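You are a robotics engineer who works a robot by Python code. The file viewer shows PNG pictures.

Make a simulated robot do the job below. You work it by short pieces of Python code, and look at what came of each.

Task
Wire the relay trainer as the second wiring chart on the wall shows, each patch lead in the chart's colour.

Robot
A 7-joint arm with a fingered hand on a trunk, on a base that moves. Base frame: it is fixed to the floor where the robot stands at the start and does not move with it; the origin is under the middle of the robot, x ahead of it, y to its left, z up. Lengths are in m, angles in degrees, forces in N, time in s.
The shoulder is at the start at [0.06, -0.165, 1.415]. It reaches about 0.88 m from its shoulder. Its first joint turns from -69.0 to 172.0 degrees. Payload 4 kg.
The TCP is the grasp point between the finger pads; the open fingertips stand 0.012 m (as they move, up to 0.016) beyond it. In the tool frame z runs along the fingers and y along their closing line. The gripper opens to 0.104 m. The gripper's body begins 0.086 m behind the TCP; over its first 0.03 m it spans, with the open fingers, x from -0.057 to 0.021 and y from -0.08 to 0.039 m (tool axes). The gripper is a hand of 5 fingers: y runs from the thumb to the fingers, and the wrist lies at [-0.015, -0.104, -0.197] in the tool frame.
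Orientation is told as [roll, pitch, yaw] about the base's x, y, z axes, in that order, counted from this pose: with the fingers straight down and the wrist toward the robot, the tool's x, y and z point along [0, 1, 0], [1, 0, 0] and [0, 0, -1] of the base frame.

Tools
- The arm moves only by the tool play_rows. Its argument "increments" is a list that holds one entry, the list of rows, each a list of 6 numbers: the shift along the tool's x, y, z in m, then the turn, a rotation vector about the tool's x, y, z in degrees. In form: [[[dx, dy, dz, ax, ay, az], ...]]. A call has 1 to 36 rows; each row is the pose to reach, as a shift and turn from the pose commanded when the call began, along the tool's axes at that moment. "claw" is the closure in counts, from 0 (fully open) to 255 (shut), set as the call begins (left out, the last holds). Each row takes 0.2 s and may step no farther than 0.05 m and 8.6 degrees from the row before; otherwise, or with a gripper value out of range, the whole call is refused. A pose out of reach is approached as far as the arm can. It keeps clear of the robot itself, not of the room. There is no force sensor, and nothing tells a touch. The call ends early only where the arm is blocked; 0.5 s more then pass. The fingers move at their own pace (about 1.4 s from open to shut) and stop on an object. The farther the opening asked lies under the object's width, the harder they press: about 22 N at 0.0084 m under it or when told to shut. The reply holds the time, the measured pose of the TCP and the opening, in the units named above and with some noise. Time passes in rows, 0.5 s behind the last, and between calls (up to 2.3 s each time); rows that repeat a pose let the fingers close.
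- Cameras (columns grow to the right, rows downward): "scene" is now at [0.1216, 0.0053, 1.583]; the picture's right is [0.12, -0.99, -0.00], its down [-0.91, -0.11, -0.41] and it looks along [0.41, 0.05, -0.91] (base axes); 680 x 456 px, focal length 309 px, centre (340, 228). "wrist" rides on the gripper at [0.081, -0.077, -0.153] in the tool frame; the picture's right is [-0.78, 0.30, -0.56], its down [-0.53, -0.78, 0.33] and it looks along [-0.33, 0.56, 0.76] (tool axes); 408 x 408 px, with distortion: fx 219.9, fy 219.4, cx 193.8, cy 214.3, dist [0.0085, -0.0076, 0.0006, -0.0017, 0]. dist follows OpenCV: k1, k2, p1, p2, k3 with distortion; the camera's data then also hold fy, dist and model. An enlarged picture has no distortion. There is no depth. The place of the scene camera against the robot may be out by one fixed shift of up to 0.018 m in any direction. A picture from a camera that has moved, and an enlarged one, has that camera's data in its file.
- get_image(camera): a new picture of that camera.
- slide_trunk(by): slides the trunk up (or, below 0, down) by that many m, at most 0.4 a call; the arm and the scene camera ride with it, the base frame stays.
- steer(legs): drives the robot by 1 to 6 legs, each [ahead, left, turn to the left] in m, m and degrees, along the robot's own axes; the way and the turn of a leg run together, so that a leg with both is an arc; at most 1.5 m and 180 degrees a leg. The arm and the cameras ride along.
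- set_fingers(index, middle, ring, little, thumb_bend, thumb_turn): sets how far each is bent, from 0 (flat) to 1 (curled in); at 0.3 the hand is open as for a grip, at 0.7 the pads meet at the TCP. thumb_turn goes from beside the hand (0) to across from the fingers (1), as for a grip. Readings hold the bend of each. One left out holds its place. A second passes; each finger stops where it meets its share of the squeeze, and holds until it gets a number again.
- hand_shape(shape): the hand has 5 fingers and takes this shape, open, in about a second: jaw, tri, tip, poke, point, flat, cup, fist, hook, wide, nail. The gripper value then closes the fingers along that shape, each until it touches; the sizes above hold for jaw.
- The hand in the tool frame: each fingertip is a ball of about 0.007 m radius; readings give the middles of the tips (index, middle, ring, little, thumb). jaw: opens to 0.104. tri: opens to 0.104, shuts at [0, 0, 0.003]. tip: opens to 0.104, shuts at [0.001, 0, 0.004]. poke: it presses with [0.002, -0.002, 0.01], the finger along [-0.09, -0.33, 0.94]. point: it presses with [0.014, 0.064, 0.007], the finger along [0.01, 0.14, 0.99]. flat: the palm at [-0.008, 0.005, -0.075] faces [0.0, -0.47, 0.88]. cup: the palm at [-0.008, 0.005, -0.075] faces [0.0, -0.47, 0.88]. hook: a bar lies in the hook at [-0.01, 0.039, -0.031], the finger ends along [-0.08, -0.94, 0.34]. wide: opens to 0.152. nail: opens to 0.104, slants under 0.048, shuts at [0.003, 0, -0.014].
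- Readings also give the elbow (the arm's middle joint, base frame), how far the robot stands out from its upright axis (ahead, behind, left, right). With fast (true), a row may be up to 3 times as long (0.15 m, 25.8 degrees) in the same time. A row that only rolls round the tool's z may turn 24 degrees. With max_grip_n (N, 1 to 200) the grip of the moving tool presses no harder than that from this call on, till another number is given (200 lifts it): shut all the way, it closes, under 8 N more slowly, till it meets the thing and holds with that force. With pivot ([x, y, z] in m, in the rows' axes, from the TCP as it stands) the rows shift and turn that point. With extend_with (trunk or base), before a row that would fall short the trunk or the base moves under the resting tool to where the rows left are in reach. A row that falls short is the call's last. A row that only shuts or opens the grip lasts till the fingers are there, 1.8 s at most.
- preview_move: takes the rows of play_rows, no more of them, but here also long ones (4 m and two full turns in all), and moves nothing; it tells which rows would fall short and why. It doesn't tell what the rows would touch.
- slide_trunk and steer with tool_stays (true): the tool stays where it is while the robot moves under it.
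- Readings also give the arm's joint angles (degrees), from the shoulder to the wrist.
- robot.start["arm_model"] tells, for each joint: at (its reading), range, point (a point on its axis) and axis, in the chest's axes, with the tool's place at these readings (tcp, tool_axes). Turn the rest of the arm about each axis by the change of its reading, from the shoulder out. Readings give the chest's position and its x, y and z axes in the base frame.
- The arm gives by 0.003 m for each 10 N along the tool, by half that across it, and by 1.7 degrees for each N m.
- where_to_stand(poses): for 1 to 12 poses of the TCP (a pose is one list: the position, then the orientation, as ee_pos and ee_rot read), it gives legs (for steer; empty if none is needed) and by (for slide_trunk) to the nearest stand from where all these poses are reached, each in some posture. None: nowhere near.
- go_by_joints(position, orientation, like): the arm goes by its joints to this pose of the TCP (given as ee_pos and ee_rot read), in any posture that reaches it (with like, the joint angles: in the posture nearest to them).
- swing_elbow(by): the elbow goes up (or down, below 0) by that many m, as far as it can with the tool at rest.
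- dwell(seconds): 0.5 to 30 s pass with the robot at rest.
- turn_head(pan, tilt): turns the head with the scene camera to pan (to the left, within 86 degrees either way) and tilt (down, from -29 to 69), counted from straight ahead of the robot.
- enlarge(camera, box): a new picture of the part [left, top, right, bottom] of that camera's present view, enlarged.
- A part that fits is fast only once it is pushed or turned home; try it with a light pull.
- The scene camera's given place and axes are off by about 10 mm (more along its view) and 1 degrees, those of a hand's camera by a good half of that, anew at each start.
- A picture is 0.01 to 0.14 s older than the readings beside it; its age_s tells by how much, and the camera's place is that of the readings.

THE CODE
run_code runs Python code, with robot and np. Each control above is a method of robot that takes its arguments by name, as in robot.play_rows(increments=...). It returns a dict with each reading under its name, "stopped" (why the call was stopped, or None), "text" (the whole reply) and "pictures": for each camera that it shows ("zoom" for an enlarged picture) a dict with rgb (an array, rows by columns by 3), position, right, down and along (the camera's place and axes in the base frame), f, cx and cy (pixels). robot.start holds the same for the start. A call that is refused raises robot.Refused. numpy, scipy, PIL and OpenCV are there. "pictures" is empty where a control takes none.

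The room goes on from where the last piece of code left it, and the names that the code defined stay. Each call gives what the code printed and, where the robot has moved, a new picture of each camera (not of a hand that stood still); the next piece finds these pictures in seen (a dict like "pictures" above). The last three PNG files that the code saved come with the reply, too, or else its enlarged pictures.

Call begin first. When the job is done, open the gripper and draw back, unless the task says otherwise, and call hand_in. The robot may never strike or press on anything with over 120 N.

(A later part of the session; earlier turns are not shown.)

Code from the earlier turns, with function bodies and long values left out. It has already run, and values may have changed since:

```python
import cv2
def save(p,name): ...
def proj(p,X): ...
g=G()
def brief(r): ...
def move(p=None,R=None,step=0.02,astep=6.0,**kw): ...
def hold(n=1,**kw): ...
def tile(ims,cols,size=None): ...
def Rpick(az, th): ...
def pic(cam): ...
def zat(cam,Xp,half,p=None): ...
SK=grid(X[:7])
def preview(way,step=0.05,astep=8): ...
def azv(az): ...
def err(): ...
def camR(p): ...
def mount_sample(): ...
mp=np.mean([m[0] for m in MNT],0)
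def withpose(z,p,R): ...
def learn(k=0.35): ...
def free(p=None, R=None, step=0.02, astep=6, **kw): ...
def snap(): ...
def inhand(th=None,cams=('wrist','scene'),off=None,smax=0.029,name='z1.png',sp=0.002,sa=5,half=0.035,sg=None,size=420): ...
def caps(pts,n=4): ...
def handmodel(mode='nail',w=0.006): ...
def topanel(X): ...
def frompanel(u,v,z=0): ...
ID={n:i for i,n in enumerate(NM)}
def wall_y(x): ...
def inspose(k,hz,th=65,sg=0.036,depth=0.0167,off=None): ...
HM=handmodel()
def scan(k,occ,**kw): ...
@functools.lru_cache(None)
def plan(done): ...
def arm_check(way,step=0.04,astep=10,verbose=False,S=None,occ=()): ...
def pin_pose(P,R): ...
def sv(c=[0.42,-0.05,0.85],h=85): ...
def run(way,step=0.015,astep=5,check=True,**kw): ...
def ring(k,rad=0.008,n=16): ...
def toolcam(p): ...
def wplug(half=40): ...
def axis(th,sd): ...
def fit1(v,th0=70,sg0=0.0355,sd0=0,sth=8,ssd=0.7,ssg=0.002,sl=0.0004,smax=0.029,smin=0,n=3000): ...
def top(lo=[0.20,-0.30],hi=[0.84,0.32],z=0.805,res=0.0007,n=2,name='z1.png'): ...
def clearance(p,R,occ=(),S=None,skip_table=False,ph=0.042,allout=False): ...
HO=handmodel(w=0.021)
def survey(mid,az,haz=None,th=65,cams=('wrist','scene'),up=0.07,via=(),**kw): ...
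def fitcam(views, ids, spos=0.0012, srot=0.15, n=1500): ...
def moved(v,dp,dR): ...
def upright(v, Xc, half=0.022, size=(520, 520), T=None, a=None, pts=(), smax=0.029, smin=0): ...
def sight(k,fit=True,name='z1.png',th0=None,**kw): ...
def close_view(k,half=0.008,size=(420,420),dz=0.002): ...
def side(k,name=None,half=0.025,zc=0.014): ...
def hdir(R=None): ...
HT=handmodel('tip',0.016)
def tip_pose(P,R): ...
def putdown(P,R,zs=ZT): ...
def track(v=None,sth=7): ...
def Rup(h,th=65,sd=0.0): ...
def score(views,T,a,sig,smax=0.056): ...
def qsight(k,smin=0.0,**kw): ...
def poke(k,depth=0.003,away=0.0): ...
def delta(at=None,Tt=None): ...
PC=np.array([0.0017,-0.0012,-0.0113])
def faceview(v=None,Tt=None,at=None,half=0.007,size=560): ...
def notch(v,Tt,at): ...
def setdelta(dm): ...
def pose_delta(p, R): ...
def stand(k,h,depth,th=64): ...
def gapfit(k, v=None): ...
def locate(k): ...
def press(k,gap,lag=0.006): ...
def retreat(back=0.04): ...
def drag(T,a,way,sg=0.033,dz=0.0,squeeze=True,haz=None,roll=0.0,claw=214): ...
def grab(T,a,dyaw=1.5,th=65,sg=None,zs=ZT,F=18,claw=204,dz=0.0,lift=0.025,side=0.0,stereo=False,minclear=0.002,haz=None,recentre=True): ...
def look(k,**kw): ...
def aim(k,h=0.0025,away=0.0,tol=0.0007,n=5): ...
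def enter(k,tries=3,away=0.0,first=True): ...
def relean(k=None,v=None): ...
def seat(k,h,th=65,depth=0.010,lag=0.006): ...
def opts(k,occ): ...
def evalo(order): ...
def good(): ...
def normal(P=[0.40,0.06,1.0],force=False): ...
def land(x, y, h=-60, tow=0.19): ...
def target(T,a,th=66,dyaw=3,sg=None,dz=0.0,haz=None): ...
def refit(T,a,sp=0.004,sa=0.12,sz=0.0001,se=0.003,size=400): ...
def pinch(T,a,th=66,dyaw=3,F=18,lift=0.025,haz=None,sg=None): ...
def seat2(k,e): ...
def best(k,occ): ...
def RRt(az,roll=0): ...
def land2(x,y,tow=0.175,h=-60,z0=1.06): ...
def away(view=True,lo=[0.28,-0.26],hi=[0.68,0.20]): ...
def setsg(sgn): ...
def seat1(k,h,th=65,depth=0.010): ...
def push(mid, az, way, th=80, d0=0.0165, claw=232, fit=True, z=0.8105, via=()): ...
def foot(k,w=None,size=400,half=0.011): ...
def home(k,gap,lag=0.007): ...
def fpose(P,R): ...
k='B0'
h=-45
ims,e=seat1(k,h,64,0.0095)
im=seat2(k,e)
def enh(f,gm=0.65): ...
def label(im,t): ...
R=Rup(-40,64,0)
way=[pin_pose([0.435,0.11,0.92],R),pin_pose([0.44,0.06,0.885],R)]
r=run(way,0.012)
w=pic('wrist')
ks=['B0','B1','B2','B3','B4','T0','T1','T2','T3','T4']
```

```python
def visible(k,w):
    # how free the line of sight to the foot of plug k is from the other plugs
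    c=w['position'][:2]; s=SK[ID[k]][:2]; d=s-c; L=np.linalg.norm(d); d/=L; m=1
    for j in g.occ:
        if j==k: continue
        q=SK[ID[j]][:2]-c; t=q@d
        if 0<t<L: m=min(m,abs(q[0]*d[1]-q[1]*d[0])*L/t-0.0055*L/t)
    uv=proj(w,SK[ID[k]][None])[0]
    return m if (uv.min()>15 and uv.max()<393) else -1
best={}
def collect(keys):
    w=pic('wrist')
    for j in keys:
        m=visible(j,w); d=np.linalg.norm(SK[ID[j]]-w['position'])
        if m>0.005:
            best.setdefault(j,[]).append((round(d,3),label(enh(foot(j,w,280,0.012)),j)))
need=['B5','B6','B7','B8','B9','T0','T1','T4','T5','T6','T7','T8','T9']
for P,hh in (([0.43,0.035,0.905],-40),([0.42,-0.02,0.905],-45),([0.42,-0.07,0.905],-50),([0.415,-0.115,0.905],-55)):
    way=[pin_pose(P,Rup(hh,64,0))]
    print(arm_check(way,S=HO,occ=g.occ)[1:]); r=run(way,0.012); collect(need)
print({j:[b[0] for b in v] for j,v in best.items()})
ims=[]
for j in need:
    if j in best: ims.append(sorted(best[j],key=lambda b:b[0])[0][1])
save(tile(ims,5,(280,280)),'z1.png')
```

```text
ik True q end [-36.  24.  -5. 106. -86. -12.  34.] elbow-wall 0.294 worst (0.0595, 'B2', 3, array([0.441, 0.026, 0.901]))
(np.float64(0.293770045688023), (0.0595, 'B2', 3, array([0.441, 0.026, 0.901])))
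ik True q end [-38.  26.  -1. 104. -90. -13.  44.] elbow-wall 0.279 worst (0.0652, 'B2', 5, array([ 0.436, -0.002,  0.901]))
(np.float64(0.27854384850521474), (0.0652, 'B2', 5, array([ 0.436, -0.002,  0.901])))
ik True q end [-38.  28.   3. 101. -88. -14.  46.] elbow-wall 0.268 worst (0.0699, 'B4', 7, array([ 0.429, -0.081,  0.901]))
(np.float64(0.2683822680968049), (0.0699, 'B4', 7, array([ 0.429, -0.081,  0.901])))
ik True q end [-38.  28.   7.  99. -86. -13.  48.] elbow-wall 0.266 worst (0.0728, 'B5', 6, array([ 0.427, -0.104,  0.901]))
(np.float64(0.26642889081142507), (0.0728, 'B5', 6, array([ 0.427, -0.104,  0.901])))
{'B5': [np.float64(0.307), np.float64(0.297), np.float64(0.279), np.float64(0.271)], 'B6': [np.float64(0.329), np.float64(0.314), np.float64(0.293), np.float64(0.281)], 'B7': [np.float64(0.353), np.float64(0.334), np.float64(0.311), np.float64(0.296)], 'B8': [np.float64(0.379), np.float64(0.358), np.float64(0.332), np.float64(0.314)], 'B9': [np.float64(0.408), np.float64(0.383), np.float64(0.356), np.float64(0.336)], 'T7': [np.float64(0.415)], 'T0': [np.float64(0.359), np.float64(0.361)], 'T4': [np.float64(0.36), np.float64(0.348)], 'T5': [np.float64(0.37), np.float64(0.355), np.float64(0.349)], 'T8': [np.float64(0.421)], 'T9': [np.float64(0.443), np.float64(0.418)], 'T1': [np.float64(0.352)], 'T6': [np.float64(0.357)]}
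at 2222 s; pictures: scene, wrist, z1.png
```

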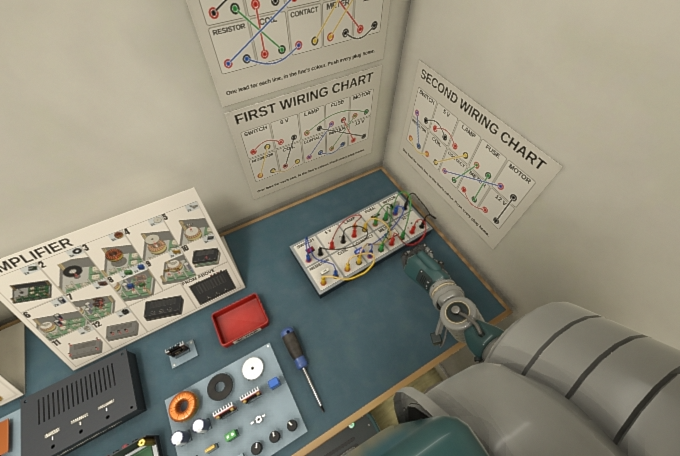

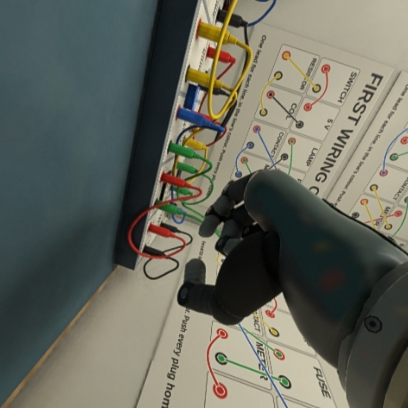

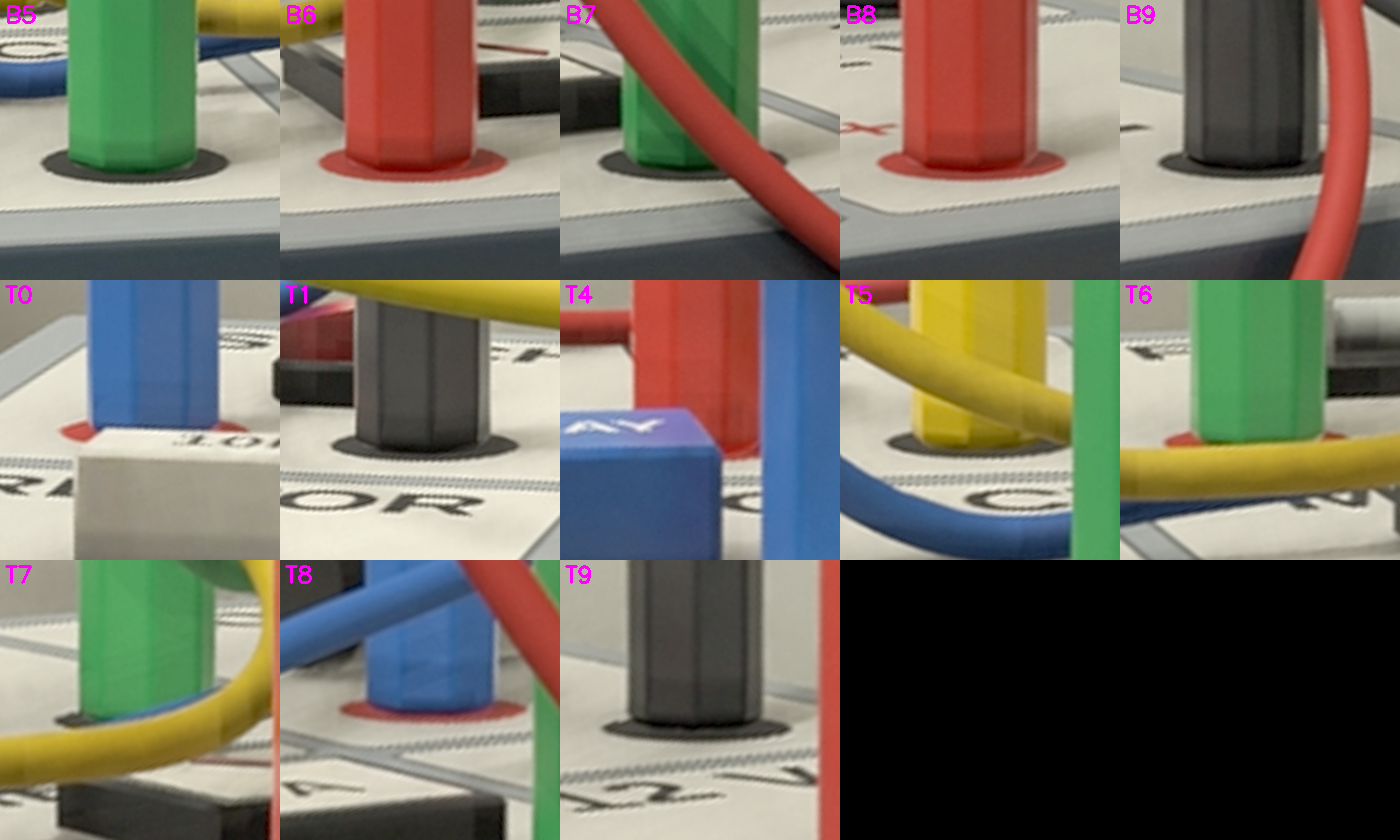

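```python
def campos(P,R):
    p,_=pin_pose(P,R); return p+R@mp
cands=[]
for hh in (-30,-40,-50):
    R=Rup(hh,90,0)
    for y in np.arange(-0.11,0.0,0.004):
        P=np.array([0.485,y,0.95]); c=campos(P,R); P[2]+=0.868-c[2]; c=campos(P,R)
        vis={}
        for k_ in ('T9','T8','T7','T6'):
            s=SK[ID[k_]][:2]; d=s-c[:2]; L=np.linalg.norm(d); d/=L; m=1
            for j in g.occ:
                if j==k_: continue
                q=SK[ID[j]][:2]-c[:2]; t=q@d
                if 0<t<L: m=min(m,(abs(q[0]*d[1]-q[1]*d[0])-0.0055)*L/t)
            vis[k_]=m
        cands.append((round(min(vis.values())*1000,1),round(vis['T9']*1000,1),hh,round(y,3),P))
cands.sort(key=lambda t:-t[0]); print([c[:4] for c in cands[:6]])
_,_,hh,y,P=cands[0]; R=Rup(hh,90,0); print(P,campos(P,R))
way=[pin_pose([0.42,-0.08,0.96],Rup(-50,75,0)),pin_pose([0.45,y,P[2]+0.005],R),pin_pose(P,R)]
print(arm_check(way,S=HO,occ=g.occ)); print(preview(way)[:100])
```

```text
[(np.float64(-0.4), np.float64(1.9), -50, np.float64(-0.062)), (np.float64(-0.7), np.float64(3.1), -30, np.float64(-0.002)), (np.float64(-0.7), np.float64(-0.7), -40, np.float64(-0.106)), (np.float64(-1.0), np.float64(12.5), -50, np.float64(-0.098)), (np.float64(-1.1), np.float64(11.2), -40, np.float64(-0.07)), (np.float64(-1.2), np.float64(2.3), -40, np.float64(-0.03))]
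[ 0.485  -0.062   0.9492] [ 0.3324 -0.0038  0.868 ]
ik True q end [ -27.   27.   -7.   93. -117.  -34.   55.] elbow-wall 0.264 worst (0.0464, 'table', 75, array([ 0.495, -0.073,  0.952]))
(True, np.float64(0.26447941015619564), (0.0464, 'table', 75, array([ 0.495, -0.073,  0.952])))
every row is in reach
fingertips at the last pose, as now bent (base frame): [[0.5, -0.051, 0.95], [
at 2222 s; pictures: scene, wrist
```

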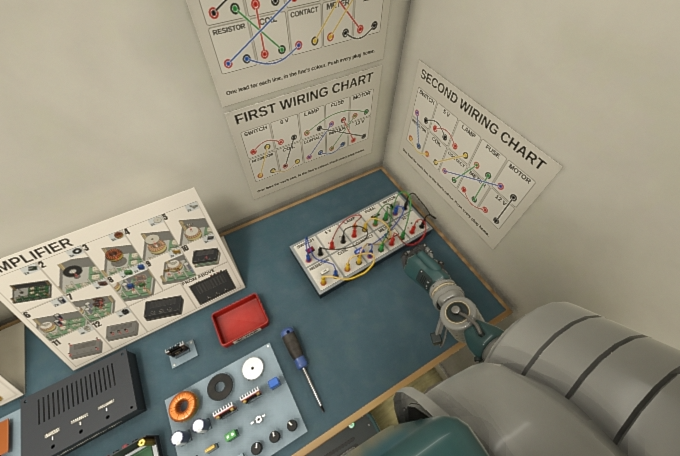

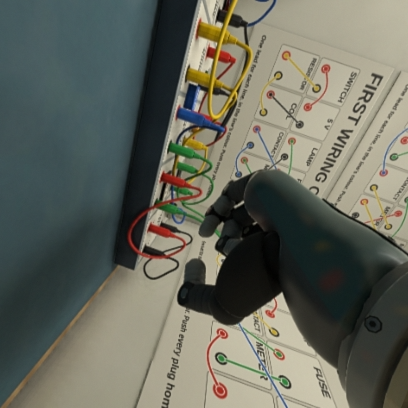

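```python
def tall(k,w):
    X=SK[ID[k]]+[0,0,0.02]; v=zat('wrist',X,34,w)
    im=enh(upright(v,X,0.026,(560,560)))[:,160:400]
    im=np.ascontiguousarray(im)
    for z in (0.0,0.031):
        yy=int(round(280-(z-0.02)/0.026*280)); cv2.line(im,(0,yy),(30,yy),(255,0,255),1); cv2.line(im,(210,yy),(239,yy),(255,0,255),1)
    return label(im,k)
rows=[]
r=run([pin_pose([0.42,-0.08,0.96],Rup(-50,75,0))],0.012)
for hh,y in ((-50,-0.098),(-40,-0.07),(-40,-0.045)):
    R=Rup(hh,90,0); r=run([pin_pose([0.48,y,0.9495],R)],0.01); w=pic('wrist'); print(w['position'],{j:round(visible(j,w)*1000,1) for j in ('T9','T8','T7','T6','T5')})
    rows.append(np.hstack([tall(j,w) for j in ('T6','T7','T8','T9','B8','B9')]))
for i,rw in enumerate(rows): save(rw,'z%d.png'%(i+1))
```

```text
[ 0.3295 -0.0409  0.868 ] {'T9': np.float64(11.6), 'T8': np.float64(-0.9), 'T7': np.float64(-0.1), 'T6': np.float64(16.4), 'T5': np.float64(5.6)}
[ 0.3192 -0.037   0.8713] {'T9': np.float64(10.9), 'T8': np.float64(-1.2), 'T7': np.float64(-0.4), 'T6': np.float64(15.3), 'T5': np.float64(6.9)}
[ 0.3204 -0.0139  0.8675] {'T9': np.float64(9.0), 'T8': np.float64(6.8), 'T7': np.float64(-6.0), 'T6': np.float64(5.4), 'T5': np.float64(15.8)}
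at 2230 s; pictures: scene, wrist, z1.png, z2.png, z3.png
```

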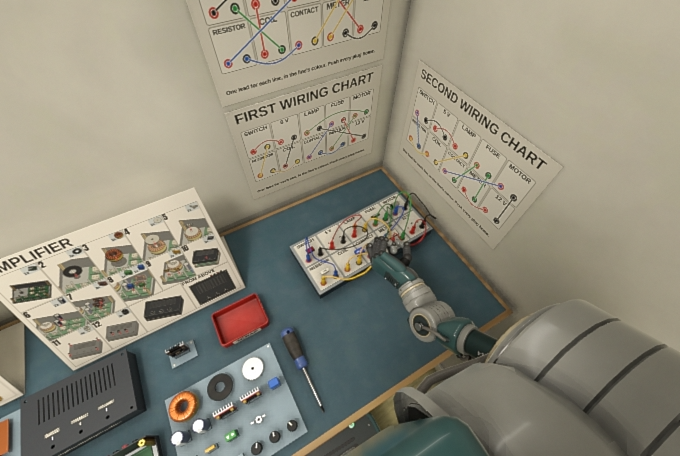

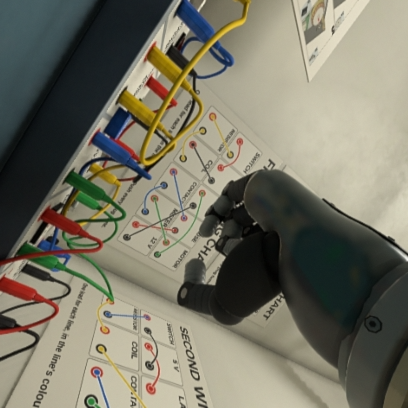

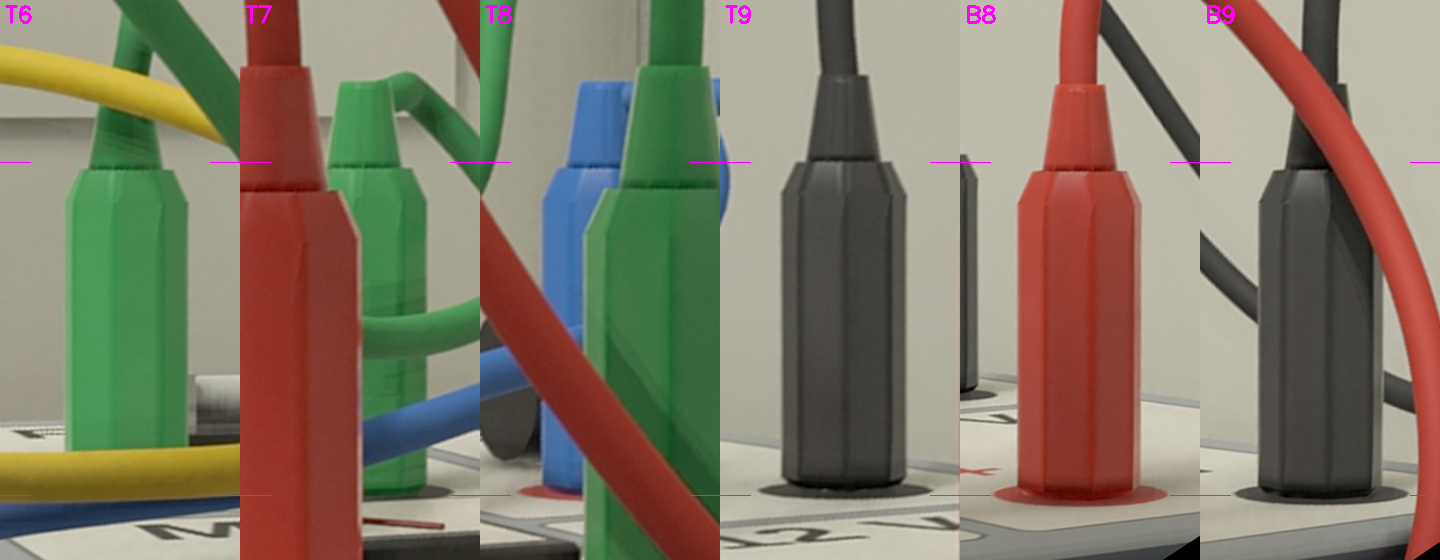

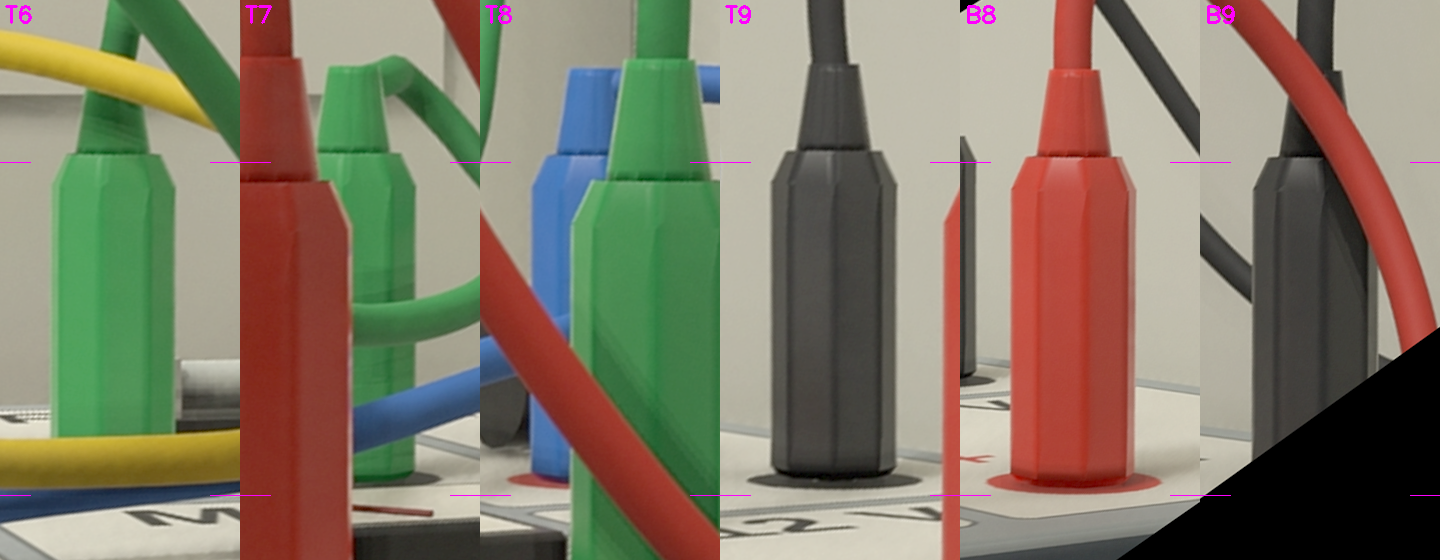

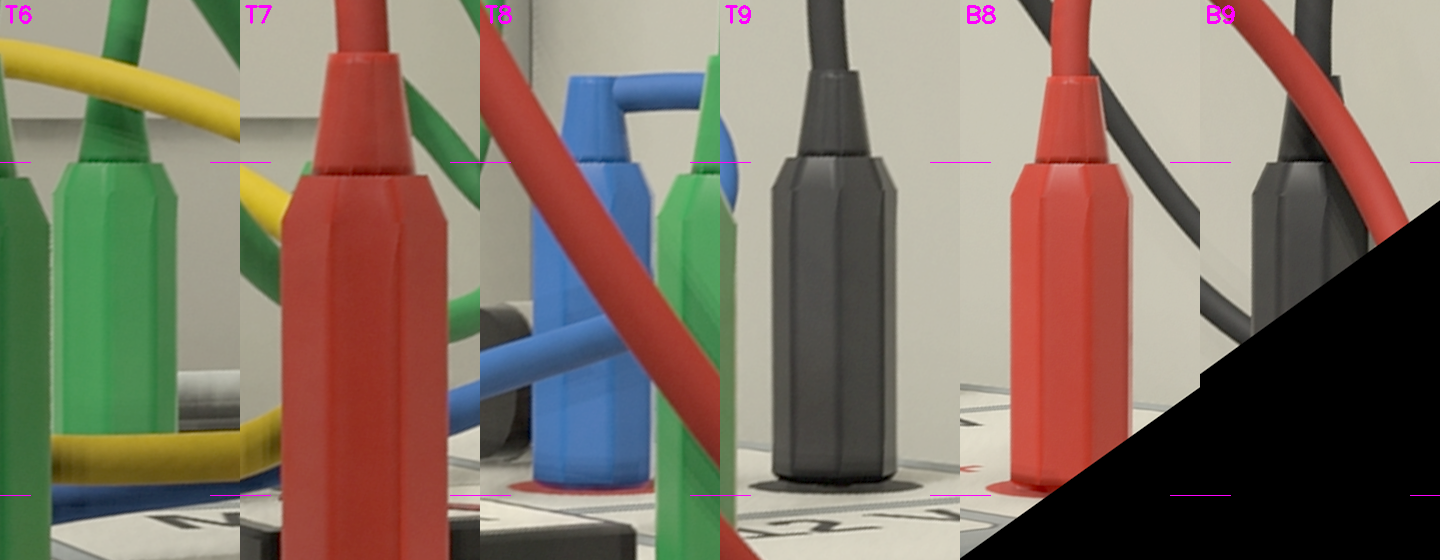

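```python
r=run([pin_pose([0.42,-0.04,0.99],Rup(-50,70,0))],0.012)
k='T9'; S=SK[ID[k]]; occ=[j for j in g.occ if j!=k]; print(S)
for th in (65,55,45,35):
    for hh in (-85,-75,-65,-55,-45,-35,-25):
        R=Rup(hh,th,0); p=S+azv(hh)*0.0025+[0,0,0.033]-R@PC
        c=clearance(p,R,occ,HM,False,allout=True); print(th,hh,[(x[0],x[1]) for x in c],end=' | ')
    print()
for az,th in ((90,90),(90,105),(60,90),(45,80),(20,80),(0,80),(0,90)):
    R=Rpick(az,th); print('tip',az,th,[(x[0],x[1]) for x in clearance(*tip_pose(S+[0,0,0.034],R),occ,HT,False,allout=True)],preview([tip_pose(S+[0,0,0.14],R),tip_pose(S+[0,0,0.034],R)])[:40])
save(zat('scene',S+[-0.02,0.02,0.04],38),'z1.png')
```

```text
[ 0.6111 -0.2055  0.8343]
65 -85 [('B5', -10), ('B4', -4), ('box', 0), ('motor', 7)] | 65 -75 [('box', 2), ('T7', 4), ('B5', 7), ('motor', 7)] | 65 -65 [('T7', -1), ('motor', 7), ('T8', 14), ('B8', 15)] | 65 -55 [('T7', -2), ('motor', 8), ('T8', 8), ('B8', 11)] | 65 -45 [('T8', 4), ('T7', 4), ('motor', 8), ('B8', 9)] | 65 -35 [('T8', 1), ('B9', 7), ('motor', 9), ('T7', 11)] | 65 -25 [('wall', -11), ('T8', -6), ('B9', 5), ('motor', 11)] | 
55 -85 [('B5', -4), ('B4', 2), ('motor', 8), ('T8', 17)] | 55 -75 [('motor', 8), ('B5', 12), ('T7', 16), ('T8', 18)] | 55 -65 [('motor', 8), ('T7', 11), ('T8', 15), ('B9', 19)] | 55 -55 [('motor', 8), ('T7', 9), ('T8', 9), ('B9', 17)] | 55 -45 [('T8', 5), ('motor', 9), ('T7', 10), ('B9', 17)] | 55 -35 [('T8', 2), ('motor', 10), ('wall', 11), ('T7', 14)] | 55 -25 [('wall', -19), ('T8', -5), ('motor', 11), ('B9', 16)] | 
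45 -85 [('motor', 8), ('B5', 18), ('T8', 23), ('box', 25)] | 45 -75 [('motor', 8), ('T8', 24), ('box', 25), ('B9', 26)] | 45 -65 [('motor', 8), ('T8', 18), ('B9', 22), ('T7', 23)] | 45 -55 [('motor', 9), ('T8', 13), ('T7', 20), ('B9', 22)] | 45 -45 [('T8', 9), ('motor', 9), ('T7', 18), ('B9', 23)] | 45 -35 [('wall', -3), ('T8', 3), ('motor', 10), ('T7', 19)] | 45 -25 [('wall', -30), ('T8', -3), ('motor', 12), ('T7', 20)] | 
35 -85 [('motor', 9), ('box', 25), ('T8', 25), ('B9', 30)] | 35 -75 [('motor', 9), ('T8', 25), ('box', 25), ('B9', 27)] | 35 -65 [('motor', 9), ('T8', 22), ('box', 25), ('B9', 26)] | 35 -55 [('motor', 9), ('T8', 17), ('box', 25), ('B9', 27)] | 35 -45 [('wall', 5), ('motor', 10), ('T8', 12), ('box', 25)] | 35 -35 [('wall', -19), ('T8', 6), ('motor', 11), ('T7', 25)] | 35 -25 [('wall', -42), ('T8', 0), ('motor', 12), ('T7', 24)] | 
tip 90 90 [('wall', -2), ('motor', 8), ('box', 25), ('T8', 26)] every row is in reach
fingertips at the 
tip 90 105 [('motor', 8), ('box', 25), ('T8', 26), ('wall', 27)] every row is in reach
fingertips at the 
tip 60 90 [('wall', 2), ('motor', 12), ('T8', 19), ('box', 25)] every row is in reach
fingertips at the 
tip 45 80 [('wall', -6), ('motor', 15), ('T8', 15), ('box', 25)] every row is in reach
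fingertips at the 
tip 20 80 [('T8', 6), ('wall', 10), ('motor', 20), ('box', 25)] every row is in reach
fingertips at the 
tip 0 80 [('T8', 0), ('motor', 16), ('wall', 25), ('box', 25)] every row is in reach
fingertips at the 
tip 0 90 [('T8', 1), ('motor', 16), ('wall', 25), ('box', 25)] every row is in reach
fingertips at the
at 2232 s; pictures: scene, wrist, z1.png
```

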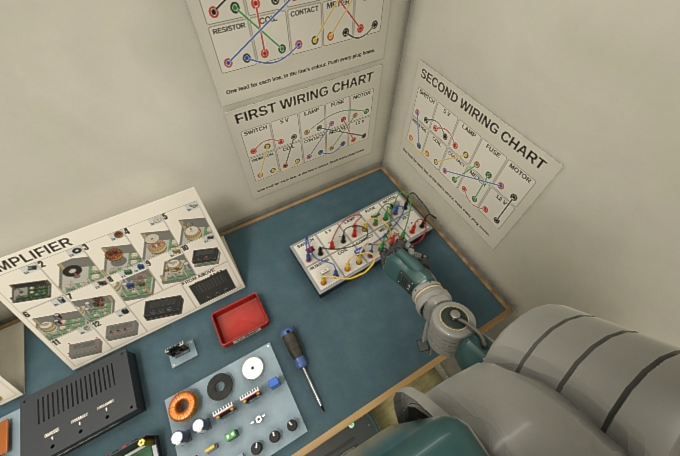

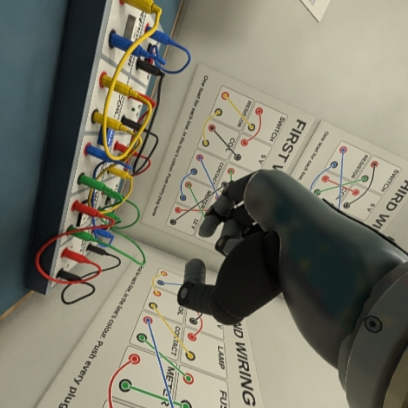

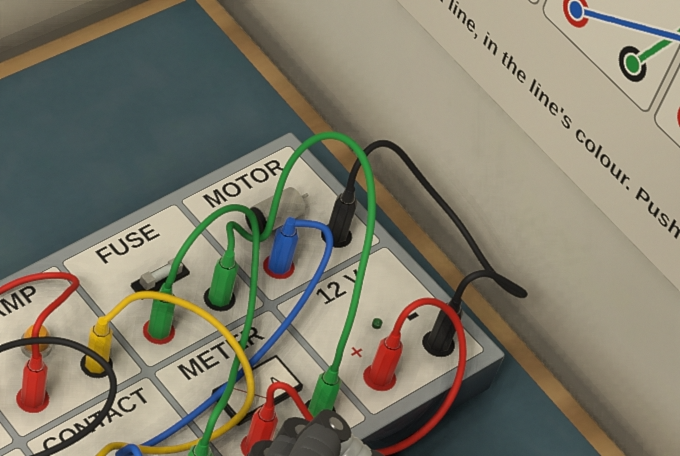

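```python
h=-72; R=Rup(h,45,0)
def ppose(z): return (S+azv(h)*0.0026+[0,0,z]-R@PC,R)
way=[pin_pose([0.50,-0.12,1.03],R),ppose(0.17),ppose(0.13)]
print(arm_check(way+[ppose(0.035)],S=HM,occ=occ)); print(preview(way+[ppose(0.03)])[:60])
r=run(way,0.012,claw=212); brief(r); ims=[zat('scene',S+[-0.02,0.02,0.05],42),pic('wrist')]
r=run([ppose(0.085)],0.006); print(err()); ims+=[zat('scene',S+[-0.02,0.02,0.05],42),zat('wrist',S+[0,0,0.04],75)]
save(tile(ims,2,(560,450)),'z1.png')
```

```text
ik True q end [  9.  39. -15.  62.  -4. -20.  -3.] elbow-wall 0.144 worst (0.0102, 'motor', 1, array([ 0.616, -0.216,  0.862]))
(True, np.float64(0.14375448393875312), (0.0102, 'motor', 1, array([ 0.616, -0.216,  0.862])))
every row is in reach
fingertips at the last pose, as now be
t 2238.6 pos [0.616, -0.216, 0.9575] rot [-45.0, -0.1, 18.3] w 0.018 q [3.2, 50.0, -12.9, 82.4, 7.3, -33.7, -4.7] elb [0.1645, -0.1221, 1.1905] stop None
(array([-0.2, -0.3, -0.2]), array([ 0. , -0.1,  0.2]))
at 2241 s; pictures: scene, wrist, z1.png
```

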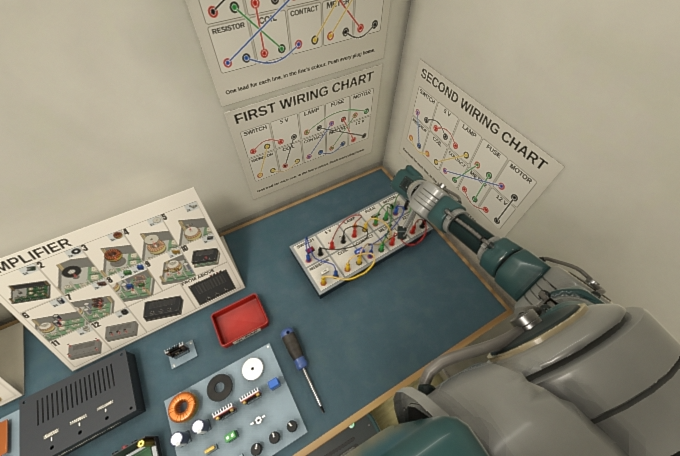

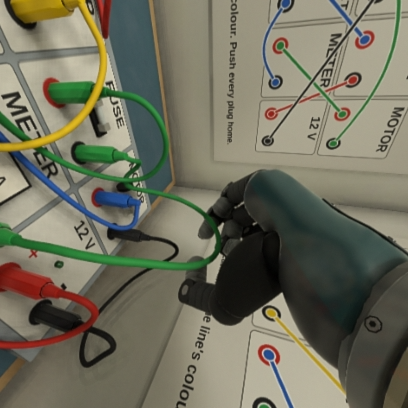

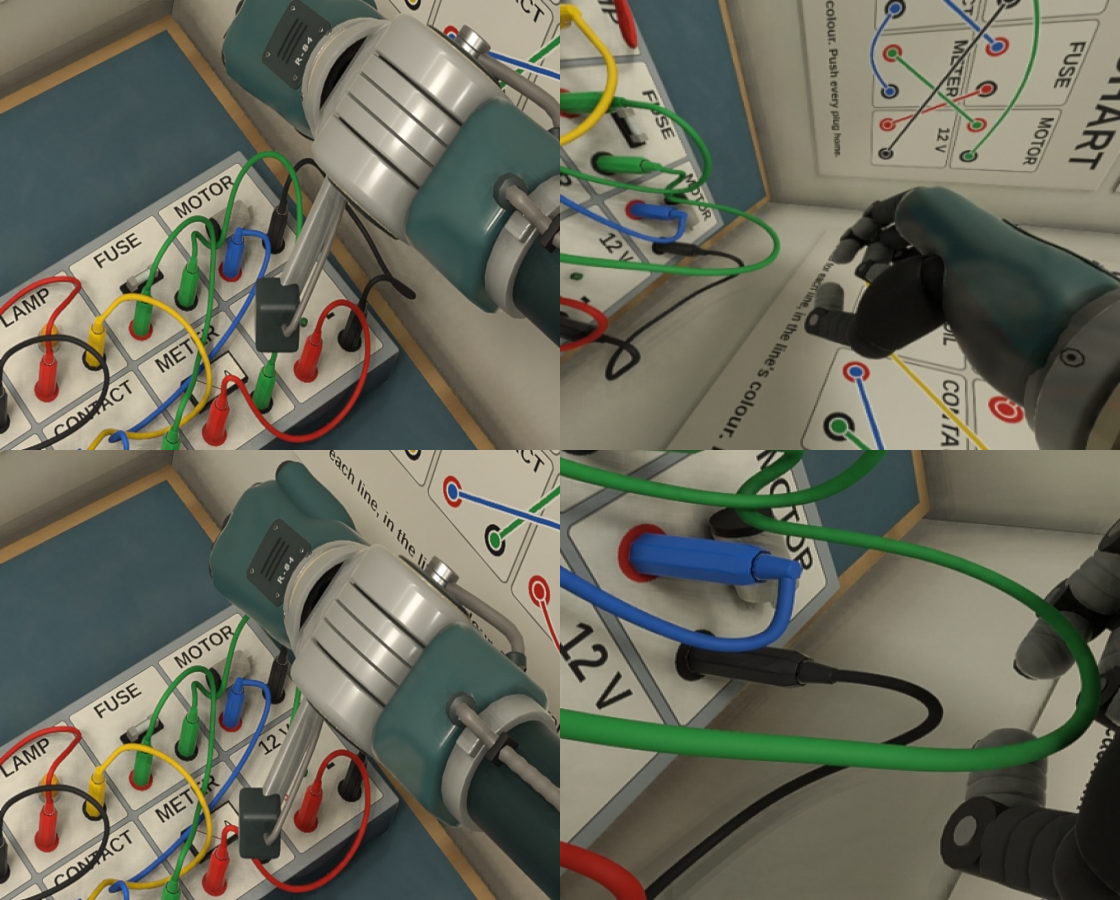

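```python
ims=[]
move(*ppose(0.06),step=0.005); hold(1); print(err()); ims.append(zat('wrist',S+[0,0,0.04],75))
move(*ppose(0.040),step=0.004); hold(1); print(err()); ims.append(zat('wrist',S+[0,0,0.04],75)); ims.append(side(k,half=0.03,zc=0.025))
save(tile(ims,3,(460,460)),'z1.png')
```

```text
(array([0.1, 1.4, 1.2]), array([-0. , -0. , -0.2]))
(array([-1.6,  0.3,  1. ]), array([ 0. , -0.1, -0.2]))
at 2245 s; pictures: scene, wrist, z1.png
```

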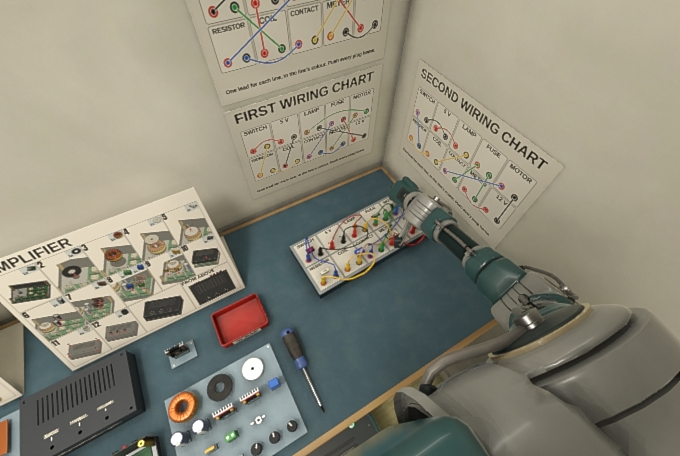

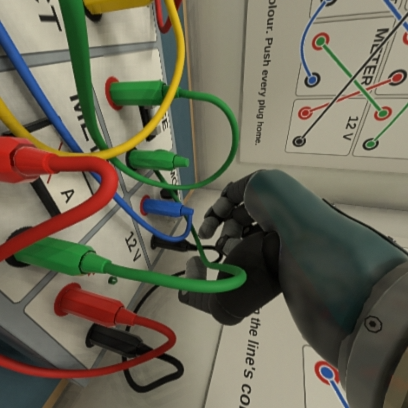

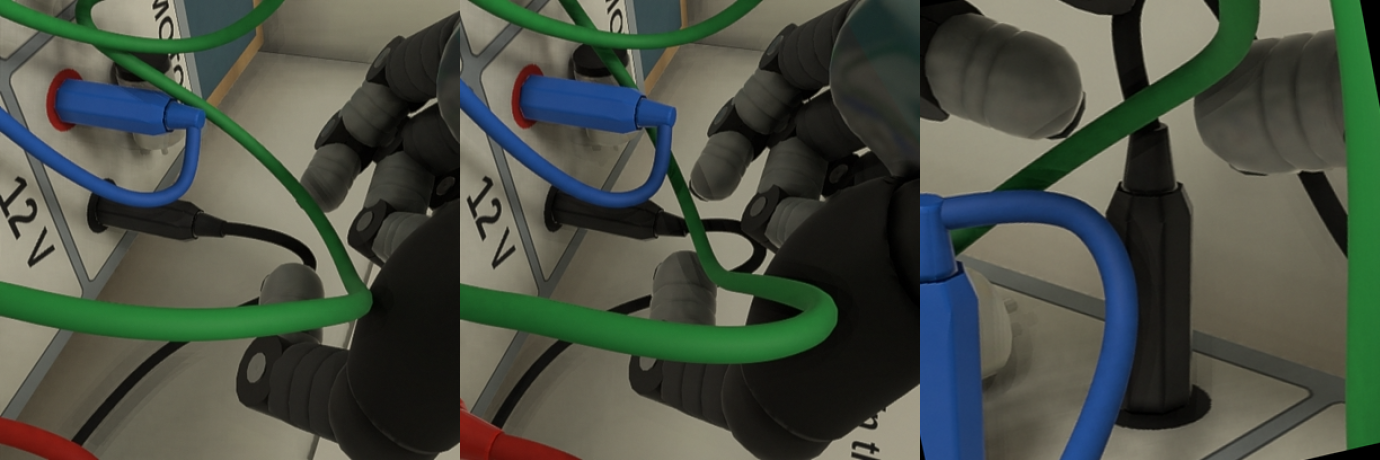

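```python
move(*ppose(0.038),step=0.002); hold(1)
hold(1,claw=255,max_grip_n=6); r=hold(3); print(r['grip_width'],r['fingertips'][0],r['fingertips'][4],err())
save(tile([zat('wrist',S+[0,0,0.035],45),side(k,half=0.03,zc=0.025)],2,(560,560)),'z1.png')
```

```text
0.0001 [0.0041, 0.0033, -0.0145] [0.003, -0.0087, -0.0161] (array([-1.5, -0.8,  0.2]), array([ 0. , -0.1, -0.2]))
at 2248 s; pictures: scene, wrist, z1.png
```

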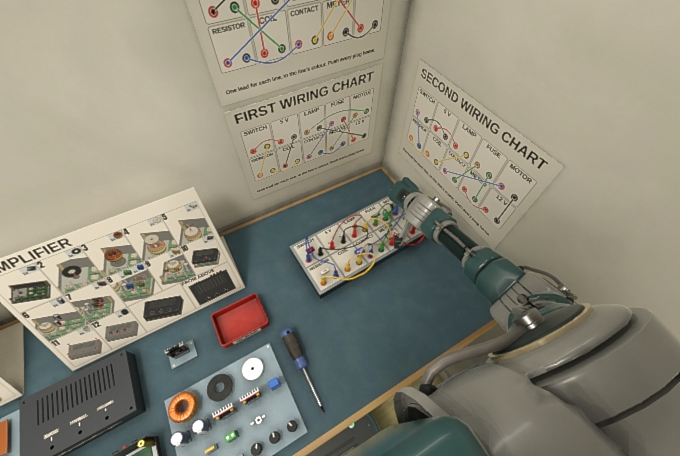

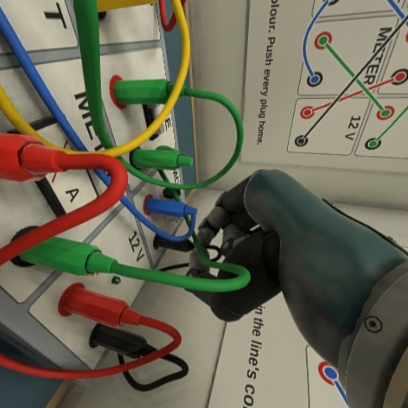

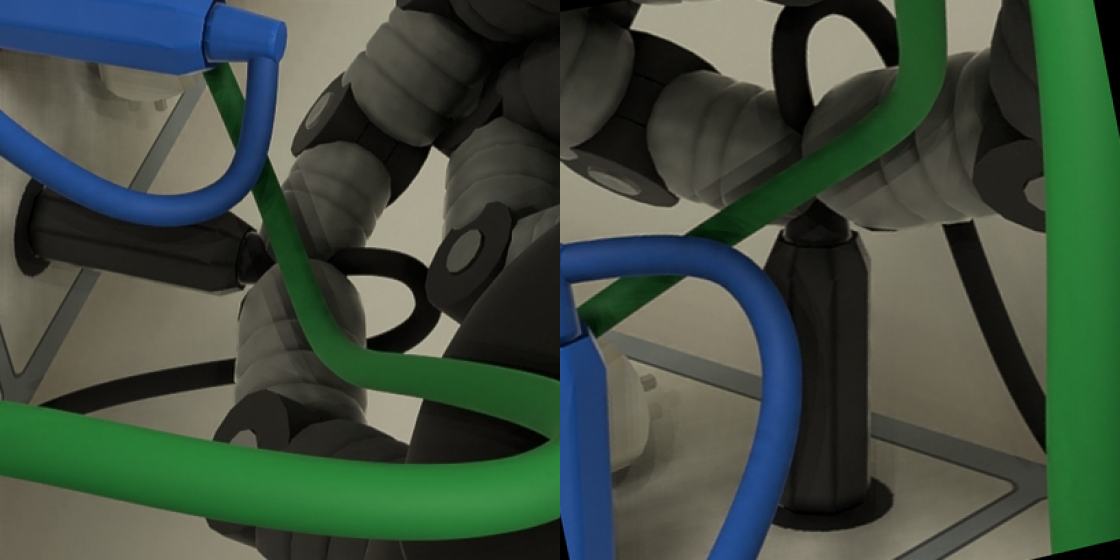

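```python
hold(3,claw=255,max_grip_n=15)
ims=[]
move(*ppose(0.031),step=0.0015,tol=0.013); hold(2); print(err()); ims.append(side(k,half=0.025,zc=0.02))
move(*ppose(0.0275),step=0.0015,tol=0.013); hold(2); print(err(),g.r['fingertips'][0],g.r['fingertips'][4]); ims.append(side(k,half=0.025,zc=0.02))
move(*ppose(0.039),step=0.003,tol=0.013); hold(4,claw=204); ims.append(side(k,half=0.025,zc=0.02))
save(tile([enh(i) for i in ims],3,(460,460)),'z1.png')
```

```text
(array([0.8, 0.4, 6.2]), array([ 0.1, -0.3, -0.4]))
(array([1.2, 0.4, 9.5]), array([ 0.1, -0.4, -0.2])) [0.0052, 0.0036, -0.0146] [0.0036, -0.0076, -0.0156]
at 2255 s; pictures: scene, wrist, z1.png
```

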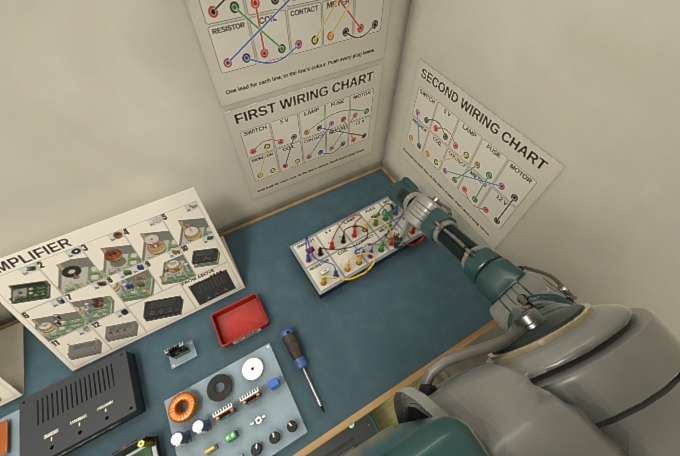

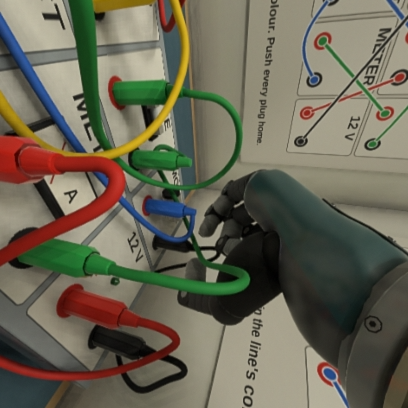

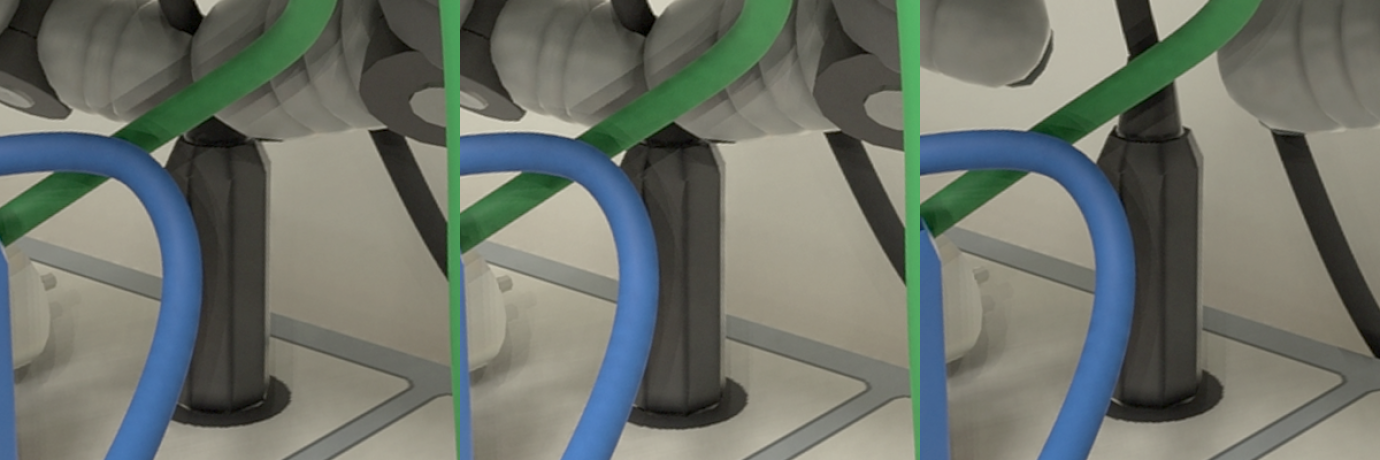

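```python
ims=[]
for z in (0.06,0.09,0.135):
    move(*ppose(z),step=0.005); hold(1); print(err()); ims.append(zat('wrist',S+[0,0,0.055],110))
save(tile(ims,3,(460,460)),'z1.png')
```

```text
(array([-1.9,  0.9,  0.2]), array([-0. ,  0. , -0.3]))
(array([ 0.4,  0.4, -1.4]), array([-0. ,  0. , -0.3]))
(array([-0.4,  2.4,  0. ]), array([ 0.2,  0.2, -0.3]))
at 2261 s; pictures: scene, wrist, z1.png
```

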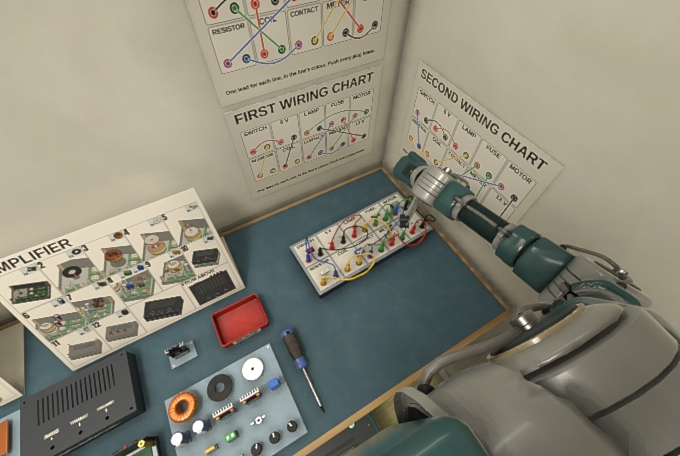

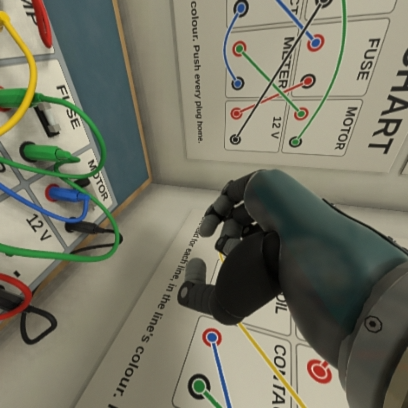

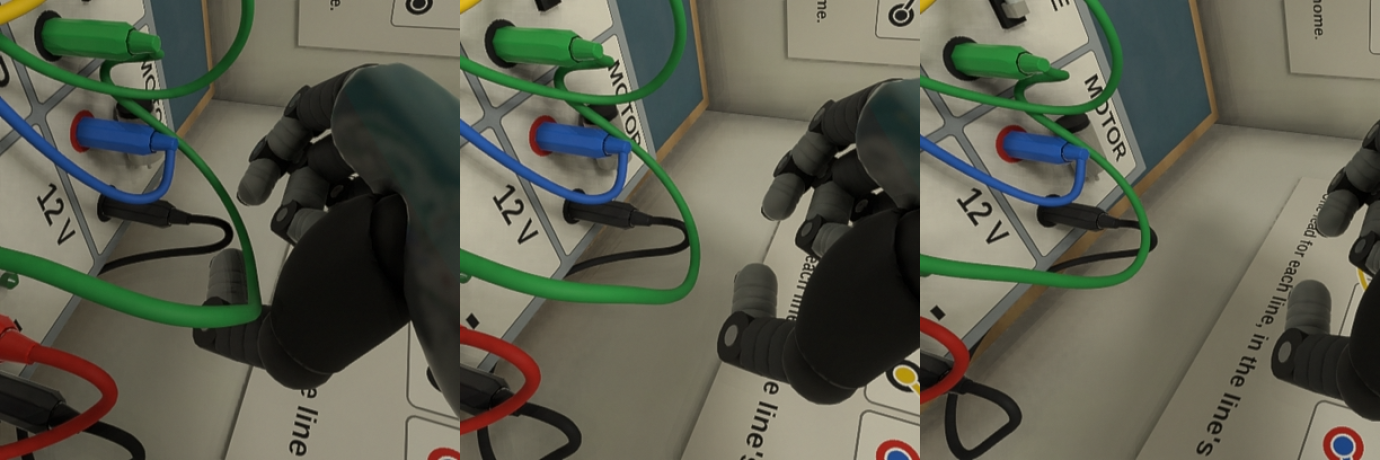

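```python
way=[ppose(0.17),pin_pose([0.50,-0.12,1.03],R),pin_pose([0.42,-0.06,0.99],Rup(-50,70,0))]
r=run(way,0.015); brief(r)
rows=[]
R=Rup(-50,90,0); way=[pin_pose([0.44,-0.09,0.96],Rup(-50,82,0)),pin_pose([0.48,-0.098,0.9495],R)]
print(arm_check(way,S=HO,occ=g.occ)); r=run(way,0.01); w=pic('wrist'); brief(r)
save(np.hstack([tall(j,w) for j in ('T6','T7','T8','T9','B8','B9')]),'z1.png')
save(np.hstack([tall(j,w) for j in ('T4','T5','B4','B5','B6','B7')]),'z2.png')
```

```text
t 2266.2 pos [0.4309, -0.0695, 0.9913] rot [-70.3, 0.1, 39.6] w 0.0219 q [-44.1, 25.7, 8.5, 117.6, -62.4, -16.0, 14.0] elb [-0.0671, -0.0119, 1.1767] stop None
ik True q end [-13. -11.  44.  90. -64.  36. -30.] elbow-wall 0.437 worst (0.0467, 'table', 75, array([ 0.49 , -0.109,  0.952]))
(True, np.float64(0.4374815853405378), (0.0467, 'table', 75, array([ 0.49 , -0.109,  0.952])))
t 2269.6 pos [0.4893, -0.1087, 0.9501] rot [-90.0, -0.1, 40.0] w 0.0219 q [-16.7, -7.0, 37.1, 90.1, -53.7, 30.9, -35.6] elb [0.0501, 0.1681, 1.0782] stop None
at 2270 s; pictures: scene, wrist, z1.png, z2.png
```

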